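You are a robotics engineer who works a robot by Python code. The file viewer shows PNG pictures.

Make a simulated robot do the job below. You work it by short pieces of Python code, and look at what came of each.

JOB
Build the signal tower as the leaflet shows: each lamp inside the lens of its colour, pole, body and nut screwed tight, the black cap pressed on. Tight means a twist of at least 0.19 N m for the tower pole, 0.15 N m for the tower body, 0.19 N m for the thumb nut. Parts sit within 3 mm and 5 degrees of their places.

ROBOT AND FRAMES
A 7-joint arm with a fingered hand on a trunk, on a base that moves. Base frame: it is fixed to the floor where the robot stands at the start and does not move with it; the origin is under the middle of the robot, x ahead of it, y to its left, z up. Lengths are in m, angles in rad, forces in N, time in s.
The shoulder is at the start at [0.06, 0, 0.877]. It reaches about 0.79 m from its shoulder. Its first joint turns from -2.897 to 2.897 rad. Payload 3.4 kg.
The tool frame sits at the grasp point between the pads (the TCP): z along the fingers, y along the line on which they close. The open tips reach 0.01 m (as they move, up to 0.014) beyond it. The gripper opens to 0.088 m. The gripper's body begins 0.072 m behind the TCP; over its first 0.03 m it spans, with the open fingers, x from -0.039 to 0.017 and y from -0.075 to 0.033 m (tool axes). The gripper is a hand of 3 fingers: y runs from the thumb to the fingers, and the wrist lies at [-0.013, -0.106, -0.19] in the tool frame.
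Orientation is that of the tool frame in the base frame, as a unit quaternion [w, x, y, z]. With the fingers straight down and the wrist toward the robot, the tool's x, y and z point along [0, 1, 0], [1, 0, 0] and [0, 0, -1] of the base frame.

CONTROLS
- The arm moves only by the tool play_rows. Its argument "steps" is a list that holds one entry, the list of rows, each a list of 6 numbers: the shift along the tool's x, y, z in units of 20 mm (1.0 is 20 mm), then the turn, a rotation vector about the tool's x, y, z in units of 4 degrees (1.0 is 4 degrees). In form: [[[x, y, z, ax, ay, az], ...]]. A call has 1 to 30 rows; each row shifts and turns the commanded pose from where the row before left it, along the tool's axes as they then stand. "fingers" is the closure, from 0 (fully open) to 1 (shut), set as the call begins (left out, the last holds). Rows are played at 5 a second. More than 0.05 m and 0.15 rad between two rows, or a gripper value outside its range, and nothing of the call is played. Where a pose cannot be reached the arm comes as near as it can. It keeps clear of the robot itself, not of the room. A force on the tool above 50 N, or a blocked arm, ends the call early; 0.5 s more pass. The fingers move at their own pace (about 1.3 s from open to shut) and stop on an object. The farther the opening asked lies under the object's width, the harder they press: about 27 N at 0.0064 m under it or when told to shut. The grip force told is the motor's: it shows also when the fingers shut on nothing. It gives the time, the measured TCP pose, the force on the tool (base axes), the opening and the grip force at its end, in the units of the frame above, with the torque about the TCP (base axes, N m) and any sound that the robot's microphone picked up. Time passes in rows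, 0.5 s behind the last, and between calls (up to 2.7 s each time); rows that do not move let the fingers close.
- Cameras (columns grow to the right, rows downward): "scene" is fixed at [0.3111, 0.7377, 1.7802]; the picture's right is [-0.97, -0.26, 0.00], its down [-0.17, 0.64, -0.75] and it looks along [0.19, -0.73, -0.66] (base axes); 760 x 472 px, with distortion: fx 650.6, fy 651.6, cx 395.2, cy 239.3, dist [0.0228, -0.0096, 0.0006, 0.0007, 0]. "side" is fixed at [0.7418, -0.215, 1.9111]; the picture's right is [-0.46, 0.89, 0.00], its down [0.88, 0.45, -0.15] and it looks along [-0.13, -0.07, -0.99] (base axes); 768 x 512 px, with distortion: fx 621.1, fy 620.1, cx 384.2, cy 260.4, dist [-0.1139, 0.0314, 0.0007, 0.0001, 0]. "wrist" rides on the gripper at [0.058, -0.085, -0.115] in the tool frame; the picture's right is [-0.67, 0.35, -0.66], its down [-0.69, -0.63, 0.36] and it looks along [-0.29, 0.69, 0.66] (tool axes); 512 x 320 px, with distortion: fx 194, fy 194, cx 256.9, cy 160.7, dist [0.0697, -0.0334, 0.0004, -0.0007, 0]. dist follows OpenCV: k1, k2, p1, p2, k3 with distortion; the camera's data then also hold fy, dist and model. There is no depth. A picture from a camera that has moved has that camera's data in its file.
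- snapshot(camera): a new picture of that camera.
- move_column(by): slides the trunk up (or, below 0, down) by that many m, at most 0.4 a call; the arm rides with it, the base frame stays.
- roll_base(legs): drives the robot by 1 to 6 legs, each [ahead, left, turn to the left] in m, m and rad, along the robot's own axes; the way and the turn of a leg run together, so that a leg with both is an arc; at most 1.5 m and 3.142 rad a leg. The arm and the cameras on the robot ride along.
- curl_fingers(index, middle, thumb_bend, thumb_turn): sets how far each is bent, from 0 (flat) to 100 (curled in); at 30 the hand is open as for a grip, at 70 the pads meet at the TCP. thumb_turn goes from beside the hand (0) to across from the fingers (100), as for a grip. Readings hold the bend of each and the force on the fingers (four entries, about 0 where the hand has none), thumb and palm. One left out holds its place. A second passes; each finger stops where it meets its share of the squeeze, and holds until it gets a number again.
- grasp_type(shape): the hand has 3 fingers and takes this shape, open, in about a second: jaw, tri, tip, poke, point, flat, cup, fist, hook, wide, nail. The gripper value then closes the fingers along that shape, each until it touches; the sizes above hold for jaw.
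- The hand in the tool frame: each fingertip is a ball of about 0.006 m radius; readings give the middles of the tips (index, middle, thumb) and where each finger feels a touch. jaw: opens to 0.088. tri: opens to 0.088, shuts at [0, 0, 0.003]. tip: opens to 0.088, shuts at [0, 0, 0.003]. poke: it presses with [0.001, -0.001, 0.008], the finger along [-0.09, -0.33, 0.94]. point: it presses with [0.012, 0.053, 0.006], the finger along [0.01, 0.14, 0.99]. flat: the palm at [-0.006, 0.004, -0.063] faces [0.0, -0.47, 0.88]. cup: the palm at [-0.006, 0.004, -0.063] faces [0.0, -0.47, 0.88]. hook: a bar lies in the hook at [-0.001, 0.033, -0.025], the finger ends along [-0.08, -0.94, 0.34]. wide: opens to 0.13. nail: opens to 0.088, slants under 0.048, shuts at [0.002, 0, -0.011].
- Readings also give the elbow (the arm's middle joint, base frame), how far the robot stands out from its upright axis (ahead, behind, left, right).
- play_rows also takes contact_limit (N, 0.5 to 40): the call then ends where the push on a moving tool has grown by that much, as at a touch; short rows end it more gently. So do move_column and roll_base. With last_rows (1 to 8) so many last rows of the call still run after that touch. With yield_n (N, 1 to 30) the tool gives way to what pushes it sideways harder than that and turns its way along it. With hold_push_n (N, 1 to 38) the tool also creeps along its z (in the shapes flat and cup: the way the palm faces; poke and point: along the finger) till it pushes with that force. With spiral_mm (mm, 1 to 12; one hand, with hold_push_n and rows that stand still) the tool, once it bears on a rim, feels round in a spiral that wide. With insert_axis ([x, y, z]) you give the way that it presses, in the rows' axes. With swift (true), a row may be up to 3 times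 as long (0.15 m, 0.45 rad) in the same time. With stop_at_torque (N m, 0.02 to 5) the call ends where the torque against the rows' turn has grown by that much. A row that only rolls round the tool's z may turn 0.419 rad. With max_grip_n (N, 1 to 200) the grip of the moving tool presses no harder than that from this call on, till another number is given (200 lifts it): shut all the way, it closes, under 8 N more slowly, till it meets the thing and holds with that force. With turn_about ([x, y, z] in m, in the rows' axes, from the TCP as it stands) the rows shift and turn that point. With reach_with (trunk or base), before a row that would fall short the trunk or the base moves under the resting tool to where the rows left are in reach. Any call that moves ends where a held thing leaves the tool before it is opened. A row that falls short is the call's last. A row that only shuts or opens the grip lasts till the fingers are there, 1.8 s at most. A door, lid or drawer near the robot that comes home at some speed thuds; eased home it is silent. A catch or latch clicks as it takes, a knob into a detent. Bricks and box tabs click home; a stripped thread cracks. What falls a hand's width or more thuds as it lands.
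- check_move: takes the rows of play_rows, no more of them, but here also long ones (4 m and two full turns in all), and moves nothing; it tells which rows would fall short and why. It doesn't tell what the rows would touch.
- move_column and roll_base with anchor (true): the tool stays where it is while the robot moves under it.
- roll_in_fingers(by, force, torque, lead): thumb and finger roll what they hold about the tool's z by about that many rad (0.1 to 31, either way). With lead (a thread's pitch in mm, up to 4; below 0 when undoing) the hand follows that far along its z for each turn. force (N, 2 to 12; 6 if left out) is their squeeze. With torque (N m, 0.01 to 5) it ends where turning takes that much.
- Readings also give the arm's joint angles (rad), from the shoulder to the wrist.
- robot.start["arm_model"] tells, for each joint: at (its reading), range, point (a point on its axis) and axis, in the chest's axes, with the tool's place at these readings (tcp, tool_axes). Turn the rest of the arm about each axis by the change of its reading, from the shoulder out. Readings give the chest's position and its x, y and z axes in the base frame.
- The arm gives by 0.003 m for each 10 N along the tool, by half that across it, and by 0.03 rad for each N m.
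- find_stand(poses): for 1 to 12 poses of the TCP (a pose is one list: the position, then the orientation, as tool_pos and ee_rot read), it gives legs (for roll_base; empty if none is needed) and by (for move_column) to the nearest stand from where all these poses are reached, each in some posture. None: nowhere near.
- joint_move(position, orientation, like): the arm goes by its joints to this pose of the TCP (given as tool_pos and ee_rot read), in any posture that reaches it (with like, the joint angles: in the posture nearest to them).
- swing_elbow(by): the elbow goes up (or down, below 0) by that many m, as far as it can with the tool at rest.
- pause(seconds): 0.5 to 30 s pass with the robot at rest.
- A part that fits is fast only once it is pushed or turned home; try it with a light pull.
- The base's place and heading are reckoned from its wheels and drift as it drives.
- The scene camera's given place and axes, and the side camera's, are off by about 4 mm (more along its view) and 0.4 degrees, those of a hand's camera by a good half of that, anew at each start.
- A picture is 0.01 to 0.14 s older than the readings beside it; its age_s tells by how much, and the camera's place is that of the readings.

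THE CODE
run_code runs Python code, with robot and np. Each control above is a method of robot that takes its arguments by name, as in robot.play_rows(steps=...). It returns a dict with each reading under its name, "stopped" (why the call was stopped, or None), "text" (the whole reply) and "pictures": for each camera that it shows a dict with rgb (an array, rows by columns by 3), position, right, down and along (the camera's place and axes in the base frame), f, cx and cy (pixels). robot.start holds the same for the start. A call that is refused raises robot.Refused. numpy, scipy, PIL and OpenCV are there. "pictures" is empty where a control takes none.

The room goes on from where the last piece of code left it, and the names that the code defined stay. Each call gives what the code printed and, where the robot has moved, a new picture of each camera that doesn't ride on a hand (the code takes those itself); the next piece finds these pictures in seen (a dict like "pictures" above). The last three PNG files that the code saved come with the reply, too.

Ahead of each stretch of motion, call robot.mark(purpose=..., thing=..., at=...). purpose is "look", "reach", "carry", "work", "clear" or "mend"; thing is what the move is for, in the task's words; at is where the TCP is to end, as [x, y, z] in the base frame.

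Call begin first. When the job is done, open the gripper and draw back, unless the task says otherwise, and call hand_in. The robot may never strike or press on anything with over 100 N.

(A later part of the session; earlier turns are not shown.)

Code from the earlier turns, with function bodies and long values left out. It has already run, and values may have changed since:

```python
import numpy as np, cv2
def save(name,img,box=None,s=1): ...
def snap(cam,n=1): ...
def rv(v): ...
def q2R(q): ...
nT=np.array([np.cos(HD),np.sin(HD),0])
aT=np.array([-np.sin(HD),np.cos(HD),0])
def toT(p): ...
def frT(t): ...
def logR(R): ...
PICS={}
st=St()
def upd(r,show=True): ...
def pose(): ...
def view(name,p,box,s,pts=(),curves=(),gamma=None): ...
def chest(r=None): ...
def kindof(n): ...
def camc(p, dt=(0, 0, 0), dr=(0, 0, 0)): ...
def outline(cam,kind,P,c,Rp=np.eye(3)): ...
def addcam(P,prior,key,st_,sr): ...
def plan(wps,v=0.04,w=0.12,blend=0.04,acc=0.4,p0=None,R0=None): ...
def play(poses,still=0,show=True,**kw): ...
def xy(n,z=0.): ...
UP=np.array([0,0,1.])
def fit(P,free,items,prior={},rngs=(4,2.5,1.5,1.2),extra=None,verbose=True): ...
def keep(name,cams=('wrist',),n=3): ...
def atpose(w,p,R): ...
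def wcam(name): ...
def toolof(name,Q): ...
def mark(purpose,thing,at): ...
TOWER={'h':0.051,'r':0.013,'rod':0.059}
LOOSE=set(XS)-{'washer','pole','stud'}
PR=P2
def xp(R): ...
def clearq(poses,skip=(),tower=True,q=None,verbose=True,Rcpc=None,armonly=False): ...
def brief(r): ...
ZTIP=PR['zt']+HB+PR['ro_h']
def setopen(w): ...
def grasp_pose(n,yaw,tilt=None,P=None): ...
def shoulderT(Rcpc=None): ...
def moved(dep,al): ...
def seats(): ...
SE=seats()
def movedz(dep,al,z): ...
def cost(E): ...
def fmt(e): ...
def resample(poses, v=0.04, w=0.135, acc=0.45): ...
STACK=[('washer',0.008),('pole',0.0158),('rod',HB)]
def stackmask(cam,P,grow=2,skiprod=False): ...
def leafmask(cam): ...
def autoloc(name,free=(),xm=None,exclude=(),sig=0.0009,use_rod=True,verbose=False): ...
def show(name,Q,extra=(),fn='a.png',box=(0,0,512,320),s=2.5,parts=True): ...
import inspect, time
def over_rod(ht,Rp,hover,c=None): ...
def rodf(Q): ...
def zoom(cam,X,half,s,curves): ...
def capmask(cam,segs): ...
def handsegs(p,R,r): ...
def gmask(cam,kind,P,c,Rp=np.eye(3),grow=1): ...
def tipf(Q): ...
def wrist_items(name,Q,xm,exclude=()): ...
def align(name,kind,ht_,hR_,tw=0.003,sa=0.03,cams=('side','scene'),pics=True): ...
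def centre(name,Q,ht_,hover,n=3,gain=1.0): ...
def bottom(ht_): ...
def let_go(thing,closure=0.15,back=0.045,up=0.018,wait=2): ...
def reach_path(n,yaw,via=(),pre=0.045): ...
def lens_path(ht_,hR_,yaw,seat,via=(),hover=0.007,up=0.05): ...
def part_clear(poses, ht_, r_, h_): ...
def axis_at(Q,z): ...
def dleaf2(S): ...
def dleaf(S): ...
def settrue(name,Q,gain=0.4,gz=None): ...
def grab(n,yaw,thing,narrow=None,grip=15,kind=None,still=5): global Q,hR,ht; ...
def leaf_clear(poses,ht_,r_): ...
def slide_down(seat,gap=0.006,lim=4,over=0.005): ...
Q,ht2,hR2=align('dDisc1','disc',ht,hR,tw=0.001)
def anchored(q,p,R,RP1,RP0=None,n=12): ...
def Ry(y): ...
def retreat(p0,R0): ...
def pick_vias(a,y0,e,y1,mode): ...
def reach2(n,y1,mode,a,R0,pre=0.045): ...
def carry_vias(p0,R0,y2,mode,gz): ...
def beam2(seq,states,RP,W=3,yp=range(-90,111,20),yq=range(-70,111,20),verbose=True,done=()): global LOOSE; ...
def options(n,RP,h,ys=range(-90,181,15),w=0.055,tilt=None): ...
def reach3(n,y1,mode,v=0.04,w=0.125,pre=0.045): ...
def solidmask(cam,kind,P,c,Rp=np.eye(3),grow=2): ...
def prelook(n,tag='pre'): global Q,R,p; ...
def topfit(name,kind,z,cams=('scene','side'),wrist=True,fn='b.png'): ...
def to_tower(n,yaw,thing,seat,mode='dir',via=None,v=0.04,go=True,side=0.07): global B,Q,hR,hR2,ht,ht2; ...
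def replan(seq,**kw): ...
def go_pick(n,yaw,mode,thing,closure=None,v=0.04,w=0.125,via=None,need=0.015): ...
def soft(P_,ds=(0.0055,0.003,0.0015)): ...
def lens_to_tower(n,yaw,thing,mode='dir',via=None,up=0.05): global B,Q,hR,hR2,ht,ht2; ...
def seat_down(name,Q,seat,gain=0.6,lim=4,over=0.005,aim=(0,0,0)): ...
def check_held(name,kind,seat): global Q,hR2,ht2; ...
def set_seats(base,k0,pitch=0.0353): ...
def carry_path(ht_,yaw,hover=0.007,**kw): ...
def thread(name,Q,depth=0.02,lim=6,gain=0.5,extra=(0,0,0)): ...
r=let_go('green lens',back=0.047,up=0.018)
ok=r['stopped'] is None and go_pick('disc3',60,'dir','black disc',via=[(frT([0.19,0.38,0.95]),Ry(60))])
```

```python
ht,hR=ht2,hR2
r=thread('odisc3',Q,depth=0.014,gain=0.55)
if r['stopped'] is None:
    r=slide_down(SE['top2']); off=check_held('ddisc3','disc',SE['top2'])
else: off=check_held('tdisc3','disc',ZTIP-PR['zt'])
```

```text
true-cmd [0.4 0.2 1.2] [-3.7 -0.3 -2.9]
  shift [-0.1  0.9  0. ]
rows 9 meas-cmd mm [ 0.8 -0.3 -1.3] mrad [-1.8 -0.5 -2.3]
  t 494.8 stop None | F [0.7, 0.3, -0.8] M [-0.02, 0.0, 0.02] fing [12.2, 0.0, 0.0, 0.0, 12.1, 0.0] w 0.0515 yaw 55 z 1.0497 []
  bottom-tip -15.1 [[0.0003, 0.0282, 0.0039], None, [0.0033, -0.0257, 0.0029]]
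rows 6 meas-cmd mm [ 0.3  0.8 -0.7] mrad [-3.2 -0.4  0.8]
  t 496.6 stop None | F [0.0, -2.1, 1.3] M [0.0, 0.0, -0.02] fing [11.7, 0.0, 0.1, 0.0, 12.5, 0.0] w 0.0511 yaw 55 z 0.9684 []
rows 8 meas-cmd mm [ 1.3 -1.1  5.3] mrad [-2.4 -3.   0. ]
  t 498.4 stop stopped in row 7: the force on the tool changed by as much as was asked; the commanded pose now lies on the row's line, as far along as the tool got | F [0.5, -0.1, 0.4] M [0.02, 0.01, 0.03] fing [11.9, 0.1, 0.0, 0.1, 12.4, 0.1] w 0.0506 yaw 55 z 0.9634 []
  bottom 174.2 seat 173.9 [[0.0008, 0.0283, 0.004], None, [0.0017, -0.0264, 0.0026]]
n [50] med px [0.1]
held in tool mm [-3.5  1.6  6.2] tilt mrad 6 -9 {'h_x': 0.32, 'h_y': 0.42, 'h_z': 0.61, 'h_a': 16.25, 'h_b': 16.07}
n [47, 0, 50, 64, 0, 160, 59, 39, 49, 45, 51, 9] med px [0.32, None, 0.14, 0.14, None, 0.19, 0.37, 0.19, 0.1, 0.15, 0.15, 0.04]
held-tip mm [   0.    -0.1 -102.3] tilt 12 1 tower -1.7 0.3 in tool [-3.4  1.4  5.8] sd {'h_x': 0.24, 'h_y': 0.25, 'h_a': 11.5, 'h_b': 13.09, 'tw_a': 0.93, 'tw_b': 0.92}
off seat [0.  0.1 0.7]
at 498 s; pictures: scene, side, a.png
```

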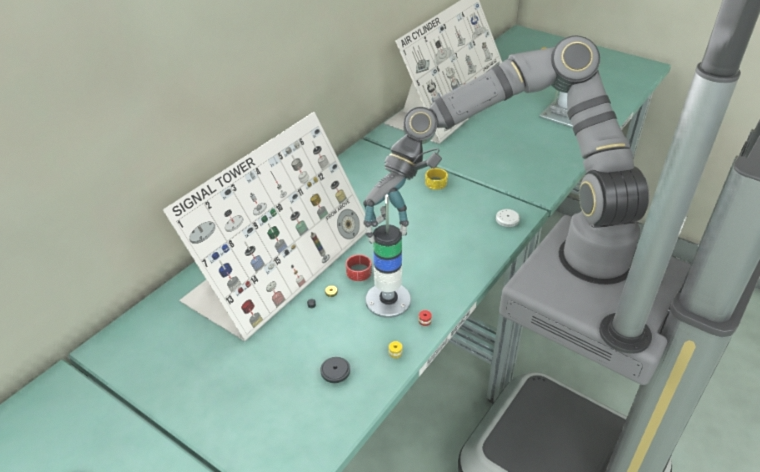

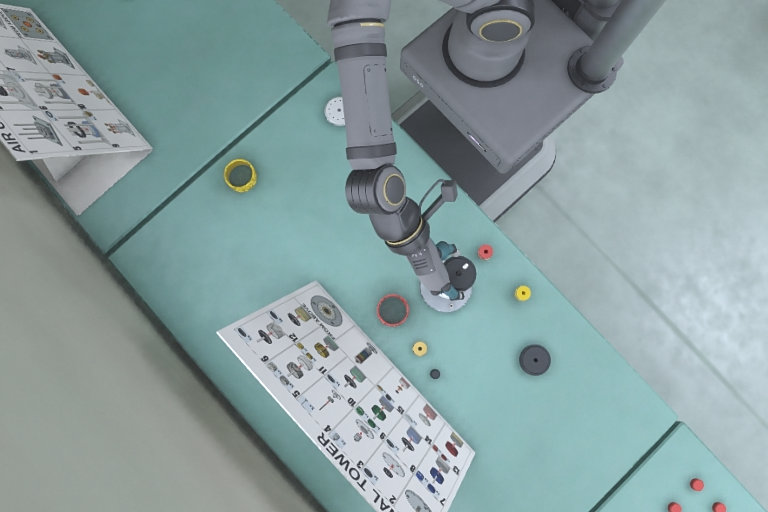

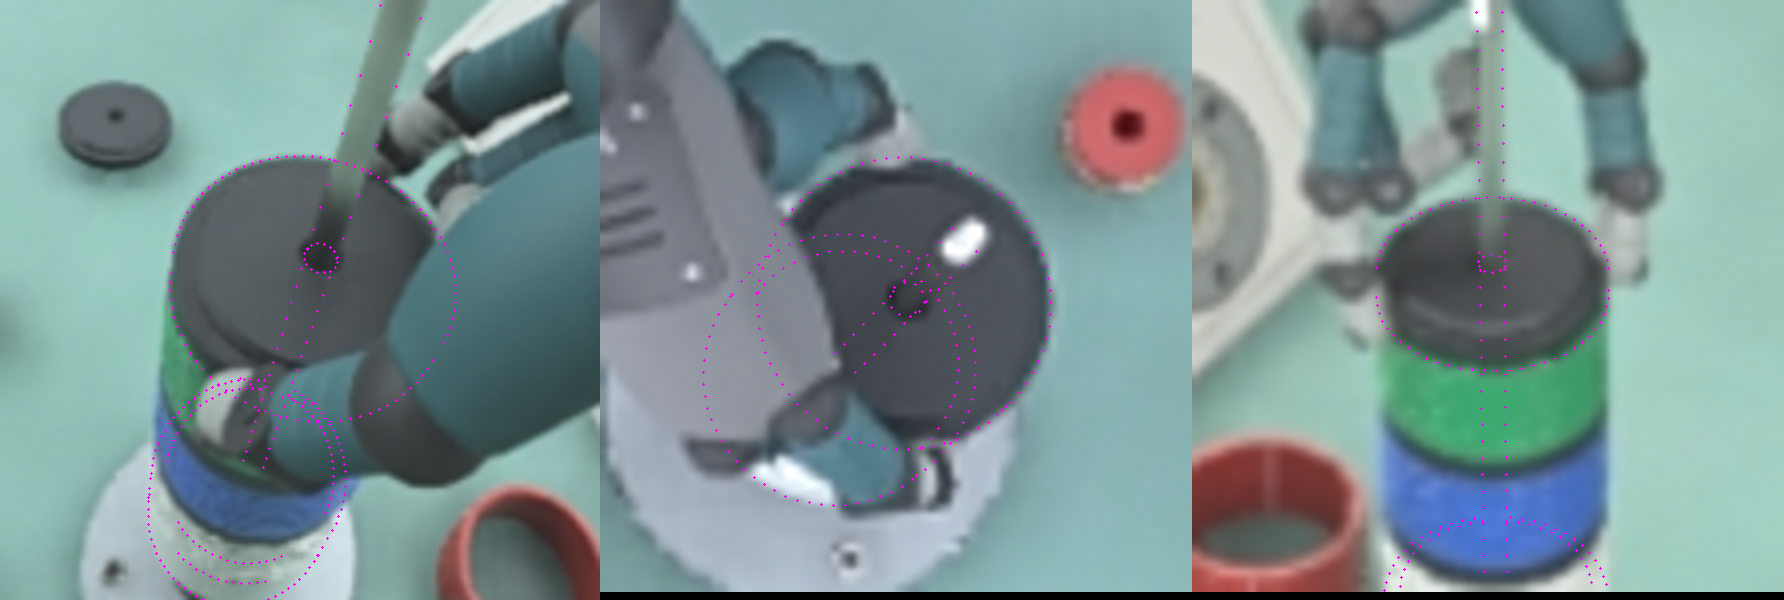

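```python
settrue('ddisc3',Q,gz=0.7); STACK.append(('disc',0.1742)); TOWER['h']=0.187
r=let_go('black disc',back=0.047,up=0.022)
keep('c_disc3',cams=('wrist','side','scene'),n=3); _=topfit('c_disc3','disc',0.1742)
setopen(0.06)
for y in (5,15,25,35):
    g,Rg=grasp_pose('lampY',y)
    for nm in ('top','top2','cw'):
        if nm=='top2':
            A=reach_path('lampY',y,via=[(np.r_[st.cp[:2]-xp(st.cR)[:2]*0.015,ZTIP+0.035],Ry(50)),(frT([0.06,0.50,ZTIP+0.045]),Ry(y+5)),(np.r_[g[:2],ZTIP-0.03],Rg)])
        else: A=reach3('lampY',y,nm)
        print(y,nm,end=' '); qs=clearq(A[1:]+[(g,Rg)],skip=('lampY',))
```

```text
true-cmd [ 0.3  0.4 -0.5] [-3.4 -1.  -1.5]
rows 6 meas-cmd mm [ 1.6 -0.4 -0.7] mrad [-1.2 -2.6  0.6]
  t 500.9 stop None | F [0.3, 0.3, -0.1] M [0.03, -0.01, 0.03] fing [0.0, 0.1, 0.0, 0.0, 0.0, 0.0] w 0.0779 yaw 55 z 0.9843 []
n [85, 56, 75] med px [0.08, 0.19, 0.17]
disc off seat [-0.5 -0.2  0.3] z 174.5 tilt 5 -1 {'h_x': 0.1, 'h_y': 0.15, 'h_z': 0.21, 'h_a': 10.43, 'h_b': 12.43}
5 top n 16 err 236 lim 0.00(j3) step 0.62 q [ 2.   -0.33  2.57  2.46 -2.52  0.36  3.  ] sw 10 | tower -26(r12,s14), trod -11(r12,s14), lensR 54(r15,s0), lampR 72(r13,s6)
5 top2 n 17 err 236 lim 0.00(j3) step 0.60 q [ 2.   -0.33  2.57  2.46 -2.52  0.36  3.  ] sw 10 | tower -26(r13,s14), trod -7(r13,s14), lensR 54(r16,s0), lampR 72(r14,s6)
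5 cw n 12 err 95 lim 0.00(j4) step 0.56 q [ 1.48 -0.68  2.54  2.3   0.14 -0.47  1.26] sw 22 | trod -6(r5,s0), tower 0(r6,s3), lampR 44(r11,s14), disc4 68(r11,s0)
15 top n 16 err 1 lim 0.00(j3) step 0.29 q [ 1.6  -0.67  2.57  2.3  -0.19 -0.57  1.34] sw 20 | tower 29(r12,s14), trod 42(r3,s6), lampR 47(r15,s15), disc4 63(r15,s0)
15 top2 n 16 err 301 lim 0.00(j3) step 1.04 q [ 2.26 -0.2   2.57  2.57 -2.86  0.27  3.  ] sw 6 | trod -16(r11,s14), tower -14(r11,s3), lensR 78(r13,s0), lampR 108(r12,s6)
15 cw n 12 err 65 lim 0.00(j4) step 0.54 q [-0.11  0.82  0.83  2.3   0.46 -0.71 -0.07] sw -34 | tower -12(r6,s3), trod 1(r5,s1), lampR 47(r11,s15), disc4 62(r11,s0)
25 top n 16 err 0 lim 0.24(j4) step 0.51 q [-0.09  0.79  0.77  2.27  0.21 -0.53  0.  ] sw -31 | tower 27(r12,s14), trod 42(r3,s6), lampR 46(r15,s9), disc4 57(r15,s0)
25 top2 n 15 err 0 lim 0.10(j3) step 0.75 q [ 0.03  0.89  0.89  2.27  0.32 -0.56 -0.21] sw -39 | tower 27(r14,s14), trod 35(r3,s0), lampR 46(r14,s9), disc4 57(r14,s0)
25 cw n 12 err 30 lim 0.00(j4) step 0.37 q [-0.    0.86  0.86  2.27  0.29 -0.55 -0.16] sw -37 | tower -11(r5,s3), trod 13(r5,s3), lampR 46(r11,s9), disc4 57(r11,s0)
35 top n 16 err 0 lim 0.30(j4) step 0.23 q [ 0.03  0.86  0.83  2.22  0.04 -0.37 -0.08] sw -35 | tower 22(r14,s18), lampR 41(r15,s9), trod 42(r3,s6), disc4 53(r15,s0)
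35 top2 n 15 err 0 lim 0.29(j4) step 0.31 q [ 0.07  0.89  0.87  2.22  0.11 -0.37 -0.18] sw -38 | tower 22(r13,s18), trod 35(r3,s0), lampR 41(r14,s9), disc4 53(r14,s0)
35 cw n 12 err 0 lim 0.01(j4) step 0.30 q [ 0.08  0.9   0.88  2.22  0.14 -0.38 -0.22] sw -39 | tower 8(r7,s14), trod 33(r7,s14), lampR 41(r11,s9), disc4 53(r11,s0)
at 501 s; pictures: scene, side, b.png
```

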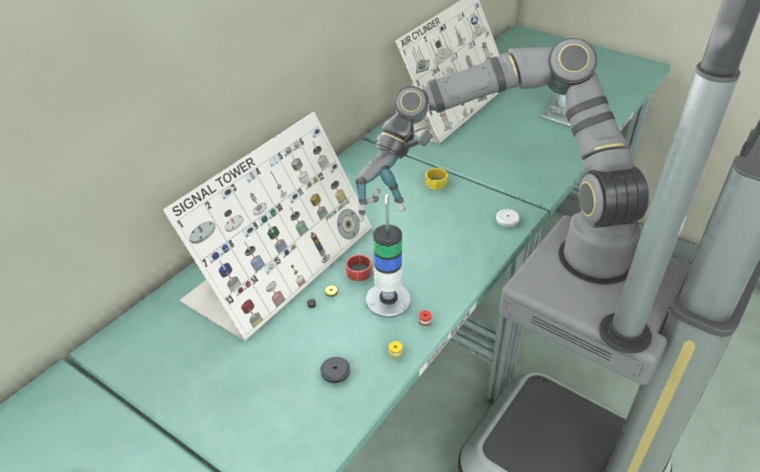

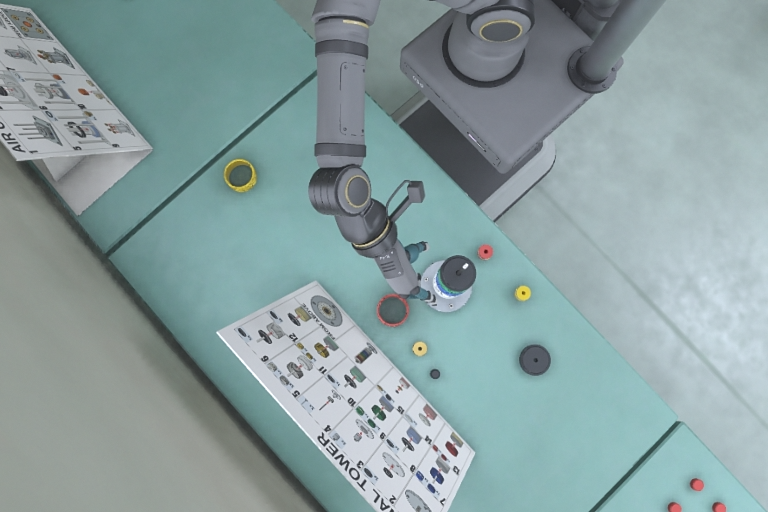

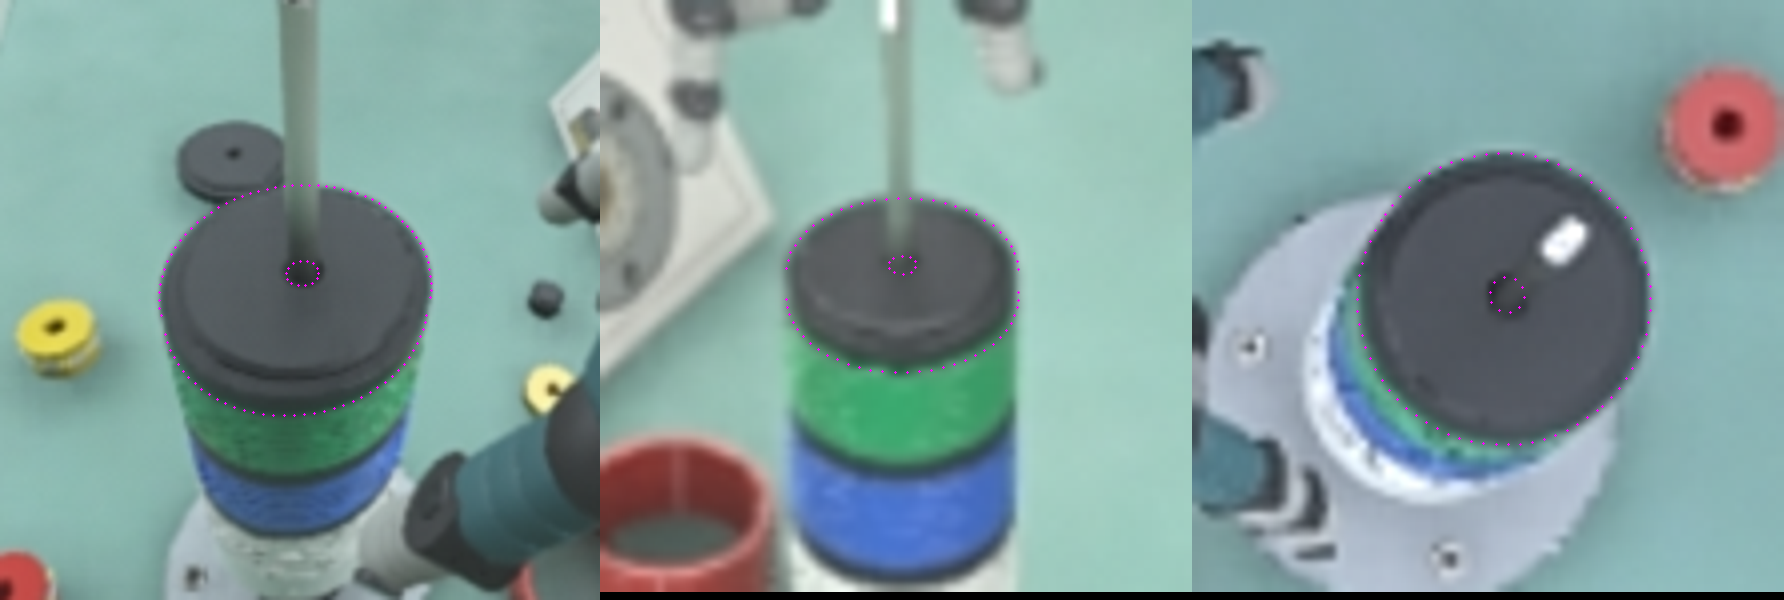

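```python
set_seats(0.1852,3,pitch=0.0357); print({k:round(v*1e3,1) for k,v in SE.items()})
SEQB=[('lampY',SE['lampY']),('lensY',SE['lensY']),('disc4',SE['top3']),('lampR',SE['lampR']),('lensR',SE['lensR']),('cover',SE['top4'])]
t0=time.time(); RESB={}; q=np.array(st.r['joint angles']); RPA=chest(); pback=st.cp+xp(st.cR)*0.045-UP*0.02
for key in [(-0.33,0.28,1.033),(-0.37,0.30,1.033),(-0.35,0.22,1.033),(-0.33,0.28,1.11)]:
    RP=movedz(*key); print(key)
    RESB[key]=beam2(SEQB,[(0,anchored(q,st.cp,st.cR,RP,RPA),pback,st.cR,[])],RP,W=2,yp=range(-50,61,12),yq=range(-20,71,20)); print(round(time.time()-t0))
```

```text
{'lampW': 80.7, 'lensW': 78.0, 'top0': 101.9, 'lampB': 115.8, 'lensB': 113.6, 'top1': 138.4, 'lampG': 151.3, 'lensG': 149.1, 'top2': 173.9, 'lampY': 187.4, 'lensY': 185.2, 'top3': 210.0, 'lampR': 223.1, 'lensR': 220.9, 'top4': 245.7}
(-0.33, 0.28, 1.033)
cost 98.4
    lampY pick 10 top n16 lim 0.46 st 0.30 31:tower [-0.1  0.7  0.5  2.1 -0.1 -0.4  0.4]
    lampY place 0 late n12 lim 0.46 st 0.18 25:tower n5 lim 0.68 st 0.10 51:tower [ 0.6  0.4  1.   1.9 -0.1  0.2  0.5]
    lensY pick -38 dir n13 lim 0.68 st 0.14 52:tower [ 0.8  1.2  0.6  1.1 -0.2  0.2  0.3]
    lensY place 20 dir n17 lim 0.88 st 0.10 43:tower n5 lim 0.88 st 0.09 52:tower [ 0.7  0.7  1.2  1.7 -0.1  0.5  0.1]
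    disc4 pick 10 top n17 lim 1.01 st 0.18 47:tower [-0.6  0.9  0.1  1.5 -0.6 -0.1  1.3]
    disc4 place -20 dir n13 lim 0.80 st 0.14 35:tower n4 lim 0.62 st 0.09 57:tower [-0.2  0.2  0.2  1.9 -0.4  0.2  1.2]
    lampR pick -38 top n12 lim 0.00 st 0.38 28:tower [ 0.4  1.1  1.1  2.3 -2.3  1.3  3. ]
    lampR place 20 late n15 lim 0.03 st 0.23 34:tower n4 lim 0.61 st 0.06 65:tower [ 0.8  1.4  1.9  1.6 -1.3  1.   0.7]
    lensR pick 22 dir n7 lim 0.24 st 0.12 20:tower [ 0.5  1.8  1.7  1.1 -1.4  0.8  0.1]
    lensR place 0 late n12 lim 0.27 st 0.22 28:leaf n4 lim 0.67 st 0.06 67:tower [ 0.9  1.2  1.8  1.8 -1.5  0.9  1.3]
    cover pick -26 dir n12 lim 0.35 st 0.15 60:tower [ 1.9  1.7  1.4  2.1 -1.8  0.6  0.8]
    cover place 0 dir n16 lim 0.37 st 0.12 36:tower n3 lim 0.71 st 0.06 76:tower [ 0.9  1.1  1.8  1.8 -1.5  0.9  1.3]
13
(-0.37, 0.3, 1.033)
cost 80.0
    lampY pick 10 cw n12 lim 0.43 st 0.42 15:tower [ 0.2  0.9  0.7  1.9  0.1 -0.3 -0. ]
    lampY place 0 late n12 lim 0.58 st 0.12 25:tower n5 lim 0.85 st 0.09 51:tower [0.4 0.5 0.7 1.7 0.2 0.3 0.1]
    lensY pick -50 dir n13 lim 0.73 st 0.17 51:tower [0.5 1.3 0.1 0.8 0.2 0.3 0.4]
    lensY place 0 dir n17 lim 0.75 st 0.15 43:tower n5 lim 0.86 st 0.09 52:tower [0.4 0.5 0.7 1.7 0.3 0.3 0.1]
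    disc4 pick 10 top n17 lim 0.97 st 0.15 49:tower [-0.3  1.   0.3  1.4 -0.3 -0.   0.7]
    disc4 place 20 dir n13 lim 1.07 st 0.13 25:tower n4 lim 1.10 st 0.08 57:tower [ 0.6  0.8  1.1  1.5 -0.1  0.6 -0. ]
    lampR pick -50 top n17 lim 0.37 st 0.20 34:tower [ 1.6 -1.   2.2  2.1  0.2 -0.1  1.8]
    lampR place -20 late n13 lim 0.34 st 0.22 38:tower n4 lim 0.79 st 0.07 65:tower [ 0.3  0.3  0.7  1.8 -0.6  0.3  1.3]
    lensR pick 10 ccw n8 lim 0.61 st 0.24 14:tower [ 0.4  1.5  1.1  1.  -0.6  0.5  0. ]
    lensR place 0 late n12 lim 0.64 st 0.20 13:tower n4 lim 0.91 st 0.07 67:tower [ 0.7  0.6  1.2  1.7 -0.5  0.5  0.7]
    cover pick -26 dir n12 lim 0.58 st 0.16 60:tower [ 1.5  1.1  1.   1.9 -0.6  0.1  0.1]
    cover place 20 dir n16 lim 0.63 st 0.14 36:tower n3 lim 1.13 st 0.07 76:tower [ 0.7  0.9  1.4  1.4 -0.5  0.8  0.2]
26
(-0.35, 0.22, 1.033)
cost 91.9
    lampY pick 34 cw n12 lim 0.64 st 0.61 8:tower [ 0.1  1.1  0.8  1.6 -0.2  0.1 -0.1]
    lampY place 20 late n12 lim 0.87 st 0.10 20:tower n5 lim 1.04 st 0.09 51:tower [ 0.4  0.7  0.9  1.5 -0.   0.5  0.1]
    lensY pick -26 dir n13 lim 0.77 st 0.12 60:tower [ 0.7  1.3  0.6  0.9 -0.   0.3 -0. ]
    lensY place 20 dir n17 lim 0.81 st 0.10 43:tower n5 lim 1.04 st 0.09 52:tower [ 0.4  0.7  0.9  1.5 -0.   0.5  0.1]
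    disc4 pick 10 top n17 lim 0.84 st 0.15 47:tower [-0.6  1.1  0.2  1.2 -0.6  0.1  1.2]
    disc4 place 20 dir n13 lim 0.98 st 0.13 25:tower n4 lim 1.07 st 0.08 57:tower [ 0.5  0.8  1.1  1.5 -0.3  0.5  0.3]
    lampR pick -26 top n14 lim 0.21 st 0.23 20:tower [ 1.7 -0.8  2.4  2.1  0.1 -0.3  1.5]
    lampR place 0 late n12 lim 0.24 st 0.30 28:tower n4 lim 0.91 st 0.07 65:tower [ 0.3  0.4  0.8  1.7 -0.3  0.4  0.7]
    lensR pick 22 ccw n8 lim 0.59 st 0.20 20:leaf [ 0.2  1.5  1.   0.8 -0.3  0.6 -0.2]
    lensR place 0 late n12 lim 0.63 st 0.19 28:leaf n4 lim 0.92 st 0.08 67:tower [ 0.3  0.4  0.8  1.7 -0.3  0.4  0.8]
    cover pick -14 dir n12 lim 0.44 st 0.22 59:tower [ 1.5  1.1  1.   2.  -0.4  0.1 -0.2]
    cover place 20 dir n16 lim 0.48 st 0.18 36:tower n3 lim 1.13 st 0.07 76:tower [ 0.5  0.7  1.2  1.4 -0.3  0.6  0.3]
42
(-0.33, 0.28, 1.11)
cost 83.8
    lampY pick 10 top n16 lim 0.47 st 0.25 31:tower [-0.1  1.   0.5  1.9 -0.1 -0.5  0.3]
    lampY place 0 late n12 lim 0.46 st 0.14 25:tower n5 lim 0.62 st 0.09 51:tower [ 0.4  0.5  0.8  1.9 -0.   0.   0.3]
    lensY pick -38 dir n13 lim 0.61 st 0.16 52:tower [ 0.8  1.4  0.6  0.9 -0.1  0.2  0.1]
    lensY place 20 dir n17 lim 0.66 st 0.14 43:tower n5 lim 0.81 st 0.08 52:tower [ 0.7  0.8  1.1  1.8 -0.2  0.3 -0. ]
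    disc4 pick 10 top n17 lim 0.90 st 0.19 47:tower [-0.6  1.2  0.   1.4 -0.4 -0.2  1.1]
    disc4 place 20 dir n13 lim 0.87 st 0.22 25:tower n4 lim 0.82 st 0.07 57:tower [ 0.8  1.   1.3  1.7 -0.7  0.4  0.4]
    lampR pick -38 cw n11 lim 0.17 st 0.38 24:tower [-0.3  0.9  0.3  2.2  0.8 -0.9  0.5]
    lampR place 0 dir n12 lim 0.21 st 0.19 9:tower n4 lim 0.64 st 0.11 65:tower [ 0.3  0.4  0.6  1.9  0.8  0.2 -0.4]
    lensR pick 22 ccw n8 lim 0.64 st 0.20 20:leaf [ 0.2  1.4  0.5  0.9  0.6  0.6 -0.8]
    lensR place 40 dir n12 lim 0.69 st 0.22 28:leaf n4 lim 1.03 st 0.05 67:tower [ 0.3  0.7  0.5  1.5  0.6  0.8 -0.8]
    cover pick 22 dir n13 lim 0.83 st 0.14 34:tower [ 1.   1.2  0.3  1.3  0.6  1.  -1.5]
    cover place 40 dir n16 lim 0.88 st 0.10 36:tower n3 lim 1.06 st 0.05 76:tower [ 0.3  0.7  0.6  1.4  0.6  0.9 -0.7]
59
at 501 s; pictures: none, as the robot has not moved
```

```python
t0=time.time()
for key in [(-0.365,0.27,1.08),(-0.36,0.31,1.08),(-0.385,0.26,1.06)]:
    RP=movedz(*key); print(key)
    RESB[key]=beam2(SEQB,[(0,anchored(q,st.cp,st.cR,RP,RPA),pback,st.cR,[])],RP,W=3,yp=range(-54,50,8),yq=range(-30,61,15)); print(round(time.time()-t0))
```

```text
(-0.365, 0.27, 1.08)
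cost 75.0
    lampY pick 2 top n16 lim 0.23 st 0.37 35:tower [-0.5  0.9  0.1  1.9 -0.1 -0.4  0.8]
    lampY place -15 late n12 lim 0.58 st 0.14 30:tower n5 lim 0.73 st 0.09 51:tower [-0.2  0.4  0.1  1.8 -0.1  0.1  0.9]
    lensY pick -46 dir n13 lim 0.66 st 0.18 44:tower [ 0.5  1.4  0.4  0.8 -0.2  0.2  0.5]
    lensY place 0 dir n17 lim 0.73 st 0.15 43:tower n5 lim 0.81 st 0.09 52:tower [ 0.4  0.6  0.8  1.8 -0.3  0.2  0.5]
    disc4 pick 18 top n17 lim 0.76 st 0.16 28:tower [-0.3  1.3  0.6  1.1 -0.6  0.1  0.7]
    disc4 place 0 dir n13 lim 0.81 st 0.15 27:tower n4 lim 0.82 st 0.08 57:tower [ 0.4  0.6  0.8  1.7 -0.3  0.2  0.6]
    lampR pick -22 cw n8 lim 0.30 st 0.31 20:tower [-0.2  0.8  0.3  2.1  0.4 -0.7  0.4]
    lampR place 30 late n15 lim 0.29 st 0.29 26:tower n4 lim 1.03 st 0.06 65:tower [-0.   0.6  0.1  1.4  0.9  0.9 -0.7]
    lensR pick 18 dir n7 lim 0.63 st 0.14 19:leaf [-0.   1.4  0.1  0.7  0.9  0.7 -0.7]
    lensR place 15 late n12 lim 0.68 st 0.23 27:tower n4 lim 0.99 st 0.08 67:tower [-0.1  0.5  0.   1.6  0.9  0.6 -0.6]
    cover pick 10 dir n12 lim 0.83 st 0.16 51:tower [ 0.6  1.1 -0.1  1.4  1.2  1.  -1.5]
    cover place 30 dir n16 lim 0.89 st 0.10 36:tower n3 lim 1.03 st 0.06 76:tower [-0.1  0.6  0.1  1.3  0.9  0.9 -0.7]
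25
(-0.36, 0.31, 1.08)
cost 104.3
    lampY pick 34 dir n8 lim 0.77 st 0.75 -28:tower [ 0.4  1.3  0.9  1.7 -0.3  0.1 -0.3]
    lampY place 15 late n12 lim 0.74 st 0.11 20:tower n5 lim 0.91 st 0.08 51:tower [ 0.7  0.8  1.   1.7 -0.1  0.4 -0. ]
    lensY pick -46 dir n13 lim 0.59 st 0.17 57:tower [ 0.6  1.5  0.4  0.6 -0.1  0.3  0.3]
    lensY place 30 dir n17 lim 0.64 st 0.16 43:tower n5 lim 1.10 st 0.07 52:tower [ 0.6  1.   1.1  1.4 -0.1  0.7 -0.3]
    disc4 pick 18 top n17 lim 0.83 st 0.14 28:tower [-0.1  1.2  0.6  1.3 -0.4 -0.   0.4]
    disc4 place 30 late n13 lim 0.88 st 0.13 27:tower n4 lim 1.07 st 0.07 57:tower [ 0.7  1.   1.2  1.4 -0.2  0.7 -0.2]
    lampR pick -54 top n18 lim 0.30 st 0.18 36:tower [ 1.6 -1.1  2.3  2.1  0.5 -0.1  1.7]
    lampR place -15 late n13 lim 0.28 st 0.27 38:tower n4 lim 0.69 st 0.08 65:tower [ 0.3  0.3  0.6  1.9 -0.4  0.2  1. ]
    lensR pick 18 ccw n8 lim 0.44 st 0.28 19:leaf [ 0.4  1.6  1.1  0.8 -0.5  0.6 -0.3]
    lensR place 15 late n12 lim 0.48 st 0.22 27:tower n4 lim 0.94 st 0.06 67:tower [ 0.8  0.8  1.2  1.6 -0.4  0.5  0.2]
    cover pick -6 dir n12 lim 0.59 st 0.14 52:tower [ 1.5  1.5  1.1  1.5 -0.5  0.5 -0.5]
    cover place 30 dir n16 lim 0.63 st 0.12 36:tower n3 lim 1.03 st 0.06 76:tower [ 0.7  1.   1.3  1.4 -0.4  0.8 -0. ]
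55
(-0.385, 0.26, 1.06)
cost 94.0
    lampY pick 34 cw n12 lim 0.21 st 0.59 8:tower [ 0.2  1.2  0.9  1.5 -0.2  0.2 -0.2]
    lampY place 15 late n12 lim 0.87 st 0.10 20:tower n5 lim 1.10 st 0.08 51:tower [ 0.4  0.8  0.9  1.5 -0.1  0.4  0.1]
    lensY pick -46 dir n13 lim 0.62 st 0.16 57:tower [0.4 1.4 0.2 0.7 0.  0.3 0.5]
    lensY place 0 dir n17 lim 0.67 st 0.17 43:tower n5 lim 0.94 st 0.09 52:tower [ 0.3  0.6  0.7  1.6 -0.1  0.3  0.4]
    disc4 pick 18 top n17 lim 0.73 st 0.16 28:tower [-0.3  1.3  0.6  1.  -0.4  0.2  0.5]
    disc4 place 0 dir n13 lim 0.77 st 0.12 27:tower n4 lim 0.96 st 0.08 57:tower [ 0.3  0.6  0.7  1.6 -0.1  0.3  0.4]
    lampR pick -6 cw n8 lim 0.44 st 0.22 12:tower [ 0.1  0.8  0.5  2.1  0.1 -0.5  0.2]
    lampR place 0 late n12 lim 0.42 st 0.20 15:tower n4 lim 0.98 st 0.07 65:tower [ 0.3  0.5  0.7  1.6 -0.   0.3  0.4]
    lensR pick 10 ccw n8 lim 0.58 st 0.17 14:tower [ 0.2  1.5  0.8  0.7 -0.1  0.5 -0.2]
    lensR place 0 late n12 lim 0.62 st 0.22 13:tower n4 lim 0.99 st 0.07 67:tower [ 0.3  0.5  0.7  1.6 -0.   0.4  0.4]
    cover pick -54 dir n12 lim 0.39 st 0.17 61:tower [ 0.9  0.8  0.5  2.1  0.1 -0.5  0.3]
    cover place 0 dir n16 lim 0.39 st 0.17 36:tower n3 lim 1.01 st 0.07 76:tower [ 0.4  0.5  0.8  1.6 -0.2  0.4  0.5]
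81
at 501 s; pictures: none, as the robot has not moved
```

```python
t0=time.time()
Lp=plan([(np.r_[st.cp[:2]-xp(st.cR)[:2]*0.01,ZTIP+0.04],Ry(25))],v=0.035); qL=clearq(Lp)[-1]
for key in [(-0.365,0.27,1.033),(-0.375,0.25,1.033)]:
    RP=movedz(*key); print(key); pL=Lp[-1][0]+RP[1]-RPA[1]; print(toT(pL))
    RESB[key]=beam2(SEQB,[(0,qL,pL+xp(Ry(25))*0.045-UP*0.02,Ry(25),[])],RP,W=3,yp=range(-54,50,8),yq=range(-30,61,15)); print(round(time.time()-t0))
```

```text
n 6 err 0 lim 0.71(j4) step 0.11 q [1.22 0.42 1.75 1.85 0.1  0.68 0.08] sw -28 | tower 31(r0,s6), trod 42(r3,s6), leaf 176(r0,s3), lensR 180(r0,s0)
(-0.365, 0.27, 1.033)
[0.0118 0.4996 1.0934]
cost 62.3
    lampY pick 10 dir n9 lim 0.56 st 0.22 30:tower [-0.   0.8  0.5  1.9 -0.  -0.3  0.3]
    lampY place 0 late n12 lim 0.62 st 0.11 25:tower n5 lim 0.86 st 0.09 51:tower [0.3 0.5 0.7 1.7 0.1 0.3 0.3]
    lensY pick -38 dir n13 lim 0.75 st 0.17 52:tower [0.6 1.3 0.4 0.8 0.1 0.3 0.1]
    lensY place 0 dir n17 lim 0.78 st 0.14 43:tower n5 lim 0.86 st 0.10 52:tower [0.3 0.5 0.7 1.7 0.1 0.3 0.3]
    disc4 pick 18 top n17 lim 0.91 st 0.16 28:tower [-0.3  1.2  0.5  1.2 -0.4  0.1  0.5]
    disc4 place 30 late n13 lim 0.95 st 0.13 27:tower n4 lim 1.05 st 0.08 57:tower [ 0.5  0.9  1.1  1.3 -0.1  0.8 -0.2]
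    lampR pick -38 top n16 lim 0.30 st 0.22 25:tower [ 1.7 -0.9  2.3  2.2  0.2 -0.2  1.6]
    lampR place -15 late n12 lim 0.34 st 0.25 34:tower n4 lim 0.83 st 0.07 65:tower [ 0.3  0.4  0.8  1.7 -0.6  0.4  1.2]
    lensR pick 18 ccw n8 lim 0.53 st 0.25 19:leaf [ 0.3  1.5  1.1  0.8 -0.6  0.7 -0.1]
    lensR place 0 late n12 lim 0.57 st 0.21 26:tower n4 lim 0.92 st 0.08 67:tower [ 0.6  0.6  1.1  1.6 -0.5  0.4  0.8]
    cover pick -22 dir n12 lim 0.53 st 0.17 60:tower [ 1.5  1.1  1.   1.9 -0.7  0.1  0.2]
    cover place 15 dir n16 lim 0.57 st 0.15 36:tower n3 lim 1.10 st 0.07 76:tower [ 0.7  0.8  1.3  1.5 -0.5  0.7  0.4]
19
(-0.375, 0.25, 1.033)
[0.0018 0.4796 1.0934]
cost 64.7
    lampY pick 10 dir n9 lim 0.61 st 0.23 30:tower [-0.1  0.8  0.5  1.8 -0.  -0.2  0.4]
    lampY place 0 late n12 lim 0.71 st 0.11 25:tower n5 lim 0.93 st 0.09 51:tower [0.2 0.5 0.5 1.6 0.1 0.3 0.3]
    lensY pick -38 dir n13 lim 0.74 st 0.17 52:tower [0.5 1.3 0.3 0.8 0.2 0.3 0.1]
    lensY place 0 dir n17 lim 0.76 st 0.14 43:tower n5 lim 0.94 st 0.10 52:tower [0.2 0.5 0.6 1.6 0.1 0.3 0.3]
    disc4 pick 18 top n17 lim 0.77 st 0.17 28:tower [-0.3  1.2  0.5  1.1 -0.3  0.2  0.5]
    disc4 place 0 dir n13 lim 0.88 st 0.11 27:tower n4 lim 0.96 st 0.09 57:tower [0.2 0.5 0.6 1.6 0.1 0.3 0.4]
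    lampR pick -6 cw n8 lim 0.41 st 0.22 12:tower [ 0.2  0.8  0.7  2.1  0.3 -0.5  0. ]
    lampR place 0 late n12 lim 0.40 st 0.20 15:tower n4 lim 0.98 st 0.07 65:tower [0.  0.4 0.4 1.6 0.3 0.4 0.2]
    lensR pick 18 ccw n8 lim 0.59 st 0.20 19:leaf [ 0.1  1.4  0.5  0.6  0.3  0.7 -0.4]
    lensR place 0 late n12 lim 0.56 st 0.23 26:tower n4 lim 0.99 st 0.08 67:tower [0.  0.4 0.4 1.6 0.3 0.4 0.2]
    cover pick -6 dir n12 lim 0.65 st 0.21 58:tower [ 1.1  0.9  0.5  1.7  0.9  0.5 -1.3]
    cover place 15 dir n16 lim 0.70 st 0.12 36:tower n3 lim 1.18 st 0.07 76:tower [ 0.2  0.5  0.6  1.4  0.3  0.6 -0.1]
39
at 501 s; pictures: none, as the robot has not moved
```

```python
from scipy.spatial.transform import Rotation as _Ro
G={'R':np.eye(3),'t':np.zeros(3)}
def R2q(R_): x,y,z,w=_Ro.from_matrix(R_).as_quat(); return [float(w),float(x),float(y),float(z)]
def gw(r):
    r=dict(r); Rg_,tg=G['R'],G['t']
    for k_ in ('tool_pos','chest position','elbow'):
        if r.get(k_) is not None: r[k_]=[round(float(v),4) for v in Rg_@np.array(r[k_])+tg]
    if r.get('ee_rot') is not None: r['ee_rot']=[round(v,4) for v in R2q(Rg_@q2R(r['ee_rot']))]
    if r.get('chest axes') is not None: r['chest axes']=(np.array(r['chest axes'])@Rg_.T).round(4).tolist()
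    return r
if '_upd0' not in globals(): _upd0=upd; _snap0=snap
def upd(r,show=True):
    st.raw=r; return _upd0(gw(r),show)
def snap(cam,n=1):
    p=_snap0(cam,n)
    if cam=='wrist':
        p['position']=G['R']@np.array(p['position'])+G['t']
        for k_ in ('right','down','along'): p[k_]=G['R']@np.array(p[k_])
    return p
g,Rg=grasp_pose('lampY',10); mark('reach','yellow lamp',g)
r=play(Lp,show=False,fingers=0.33); brief(r)
s=shoulderT(); d=(-0.37-s[0])*nT+(0.265-s[1])*aT; Rc0,pc0=chest(); leg=Rc0.T@d; print(s,leg)
if r['stopped'] is None:
    r=upd(robot.roll_base(legs=[[float(leg[0]),float(leg[1]),0.0]])); Rc1,pc1=chest(); dR=Rc1@Rc0.T
    st.cp=pc1+dR@(st.cp-pc0); st.cR=dR@st.cR; p,R=pose(); print('meas-cmd',np.round((p-st.cp)*1e3,1),np.round(logR(R@st.cR.T)*1e3,1),shoulderT())
    keep('standB',cams=('wrist','side','scene'),n=4); cam=wcam('standB')(PR)
    view('a.png',cam,(0,0,512,320),2.5,curves=[outline(cam,kindof(n),PR,xy(n)) for n in list(LOOSE)+['stud'] if (xy(n)-cam['position'])@cam['along']/np.linalg.norm(xy(n)-cam['position'])>0.55]+[outline(cam,'disc',PR,xy('stud',0.1745))])
```

```text
rows 6 meas-cmd mm [ 0.5  0.2 -0.5] mrad [ 2.3 -0.2 -0.1]
  t 502.6 stop None | F [0.2, -0.6, -0.7] M [0.02, 0.01, -0.01] fing [0.0, 0.1, 0.0, 0.0, 0.1, 0.1] w 0.0584 yaw 25 z 1.0979 []
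[-0.1864  0.2113  1.038 ] [-0.1841  0.0518  0.0001]
stopped: None
time_s 504.4; tool_pos [0.4528, -0.1009, 1.0979]; ee_rot [-0.2039, 0.6478, 0.7098, 0.1869]; contact_force [0.1, 0.2, -0.5]; moment [-0.03, 0.0, 0.06]; grip_width 0.0585; grip_force 0.0; finger forces [0.0, 0.1, 0.0, 0.0, 0.0, 0.0]; fingertips [[0.0004, 0.0352, 0.003], [-0.0065, -0.0032, -0.0391], [-0.0007, -0.0357, 0.0033]]; joint angles [1.23, 0.422, 1.751, 1.854, 0.106, 0.679, 0.066]; elbow [0.0522, -0.289, 1.2787]
meas-cmd [-1.1 -0.7 -2.2] [ 2.2 -0.9  2.6] [-0.3759  0.2653  1.0397]
at 504 s; pictures: scene, side, a.png
```

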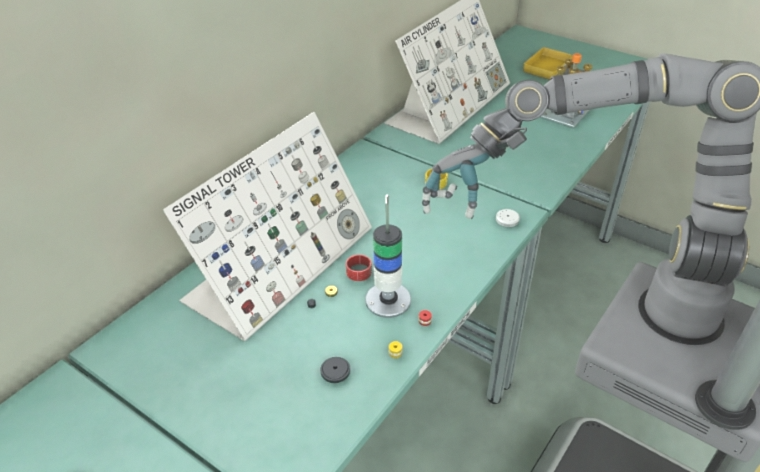

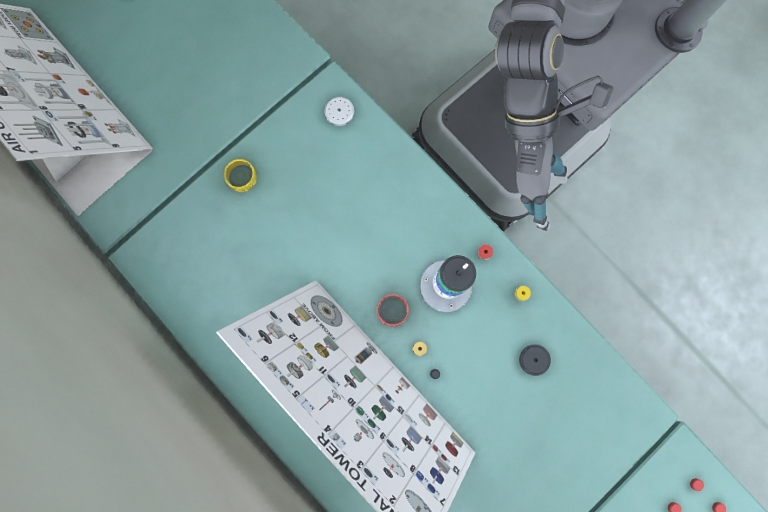

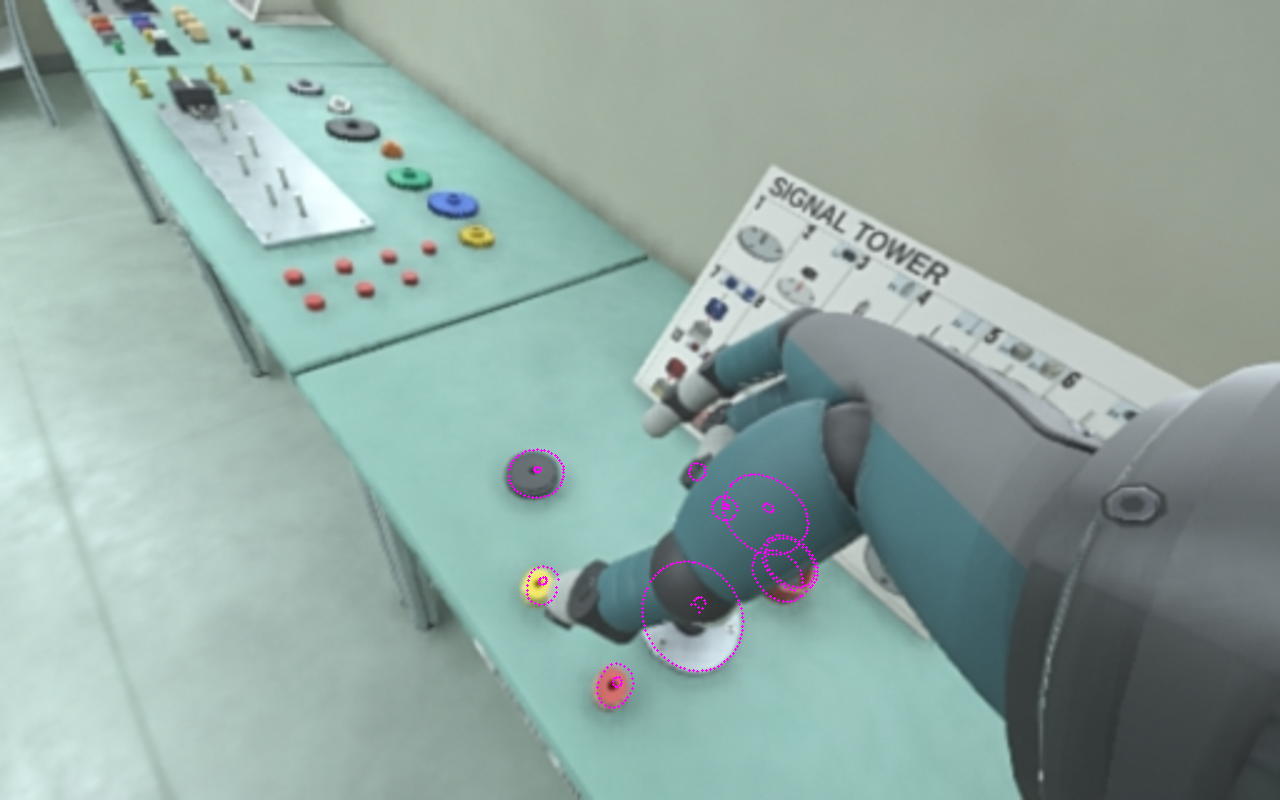

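```python
def register(names,excl=(),apply=True,st_=0.004,sr=0.004,xms={}):
    Q=dict(PR); Q.update(g_x=0.,g_y=0.,g_r=0.); pr={'g_x':st_,'g_y':st_,'g_r':sr}; items=[]; piv=chest()[1].copy(); piv[2]=0
    def mk(name):
        w=PICS[name]['wrist']
        def f(Q):
            p,R=toolof(name,Q); Rz=rv(UP*Q['g_r']); p=piv+Rz@(p-piv)+[Q['g_x'],Q['g_y'],0]
            return camc(atpose(w,p,Rz@R),[Q['he_t%d'%i] for i in range(3)],[Q['he_r%d'%i] for i in range(3)])
        return f
    for name in names:
        addcam(Q,pr,name,0.0007,0.002); it,m0=wrist_items(name,Q,xms.get(name,np.zeros((320,512),bool)),excl); cf=mk(name); items+=[(cf,)+x[1:] for x in it]
    Q=fit(Q,list(pr),items,pr,rngs=(4,2.5,1.5,1.2)); print('G',round(Q['g_x']*1e3,1),round(Q['g_y']*1e3,1),round(Q['g_r']*1e3,1),{k:fit.sd[k] for k in('g_x','g_y','g_r')})
    if apply:
        Rz=rv(UP*Q['g_r']); t=piv-Rz@piv+[Q['g_x'],Q['g_y'],0]; G['R'],G['t']=Rz@G['R'],Rz@G['t']+t; st.r=gw(st.raw); st.cp=Rz@st.cp+t; st.cR=Rz@st.cR
        for name in SINCE:
            toolof(name,PR); kk=PICS[name]; kk['p0']=Rz@kk['p0']+t; kk['R0']=Rz@kk['R0']
    return Q
SINCE=['standB']; p,R=pose(); st.cp=st.cp+0.6*(p-st.cp); st.cR=rv(0.4*logR(R@st.cR.T))@st.cR
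Q=register(['standB'])
ok=go_pick('lampY',8,'dir','yellow lamp',via=[(np.r_[grasp_pose('lampY',8)[0][:2]-nT[:2]*0.008,1.02],Ry(12))]); print(ok); SINCE.append('prelampY')
```

```text
n [34, 0, 27, 53, 0, 33, 32] med px [0.22, None, 0.22, 0.08, None, 0.39, 0.27]
G 3.3 -1.3 -1.8 {'g_x': 0.95, 'g_y': 1.5, 'g_r': 2.13}
n10 lim 0.64 st 0.29 32:tower q pre [-0.18  0.67  0.39  1.91 -0.17 -0.19  0.61]
every row is in reach
rows 10 meas-cmd mm [-1.4 -0.4 -4. ] mrad [-1.5 -1.5  1.3]
  t 507.0 stop None | F [0.1, 0.5, -0.9] M [-0.01, 0.04, 0.01] fing [0.0, 0.0, 0.1, 0.0, 0.1, 0.1] w 0.0585 yaw 8 z 0.836 []
[-0.148, 0.681, 0.421, 1.918, -0.14, -0.199, 0.559]
  fit {'lampR': (91, 0.21), 'lampY': (48, 0.17), 'disc4': (106, 0.12), 'cap': (14, 0.29), 'stud': (10, 0.39)}
  lampY shift mm [-0.1  0.3  0. ]
true-cmd [-0.4 -0.3 -3.9] [ 1.3 -1.3  2.4]
True
at 507 s; pictures: scene, side, a.png
```

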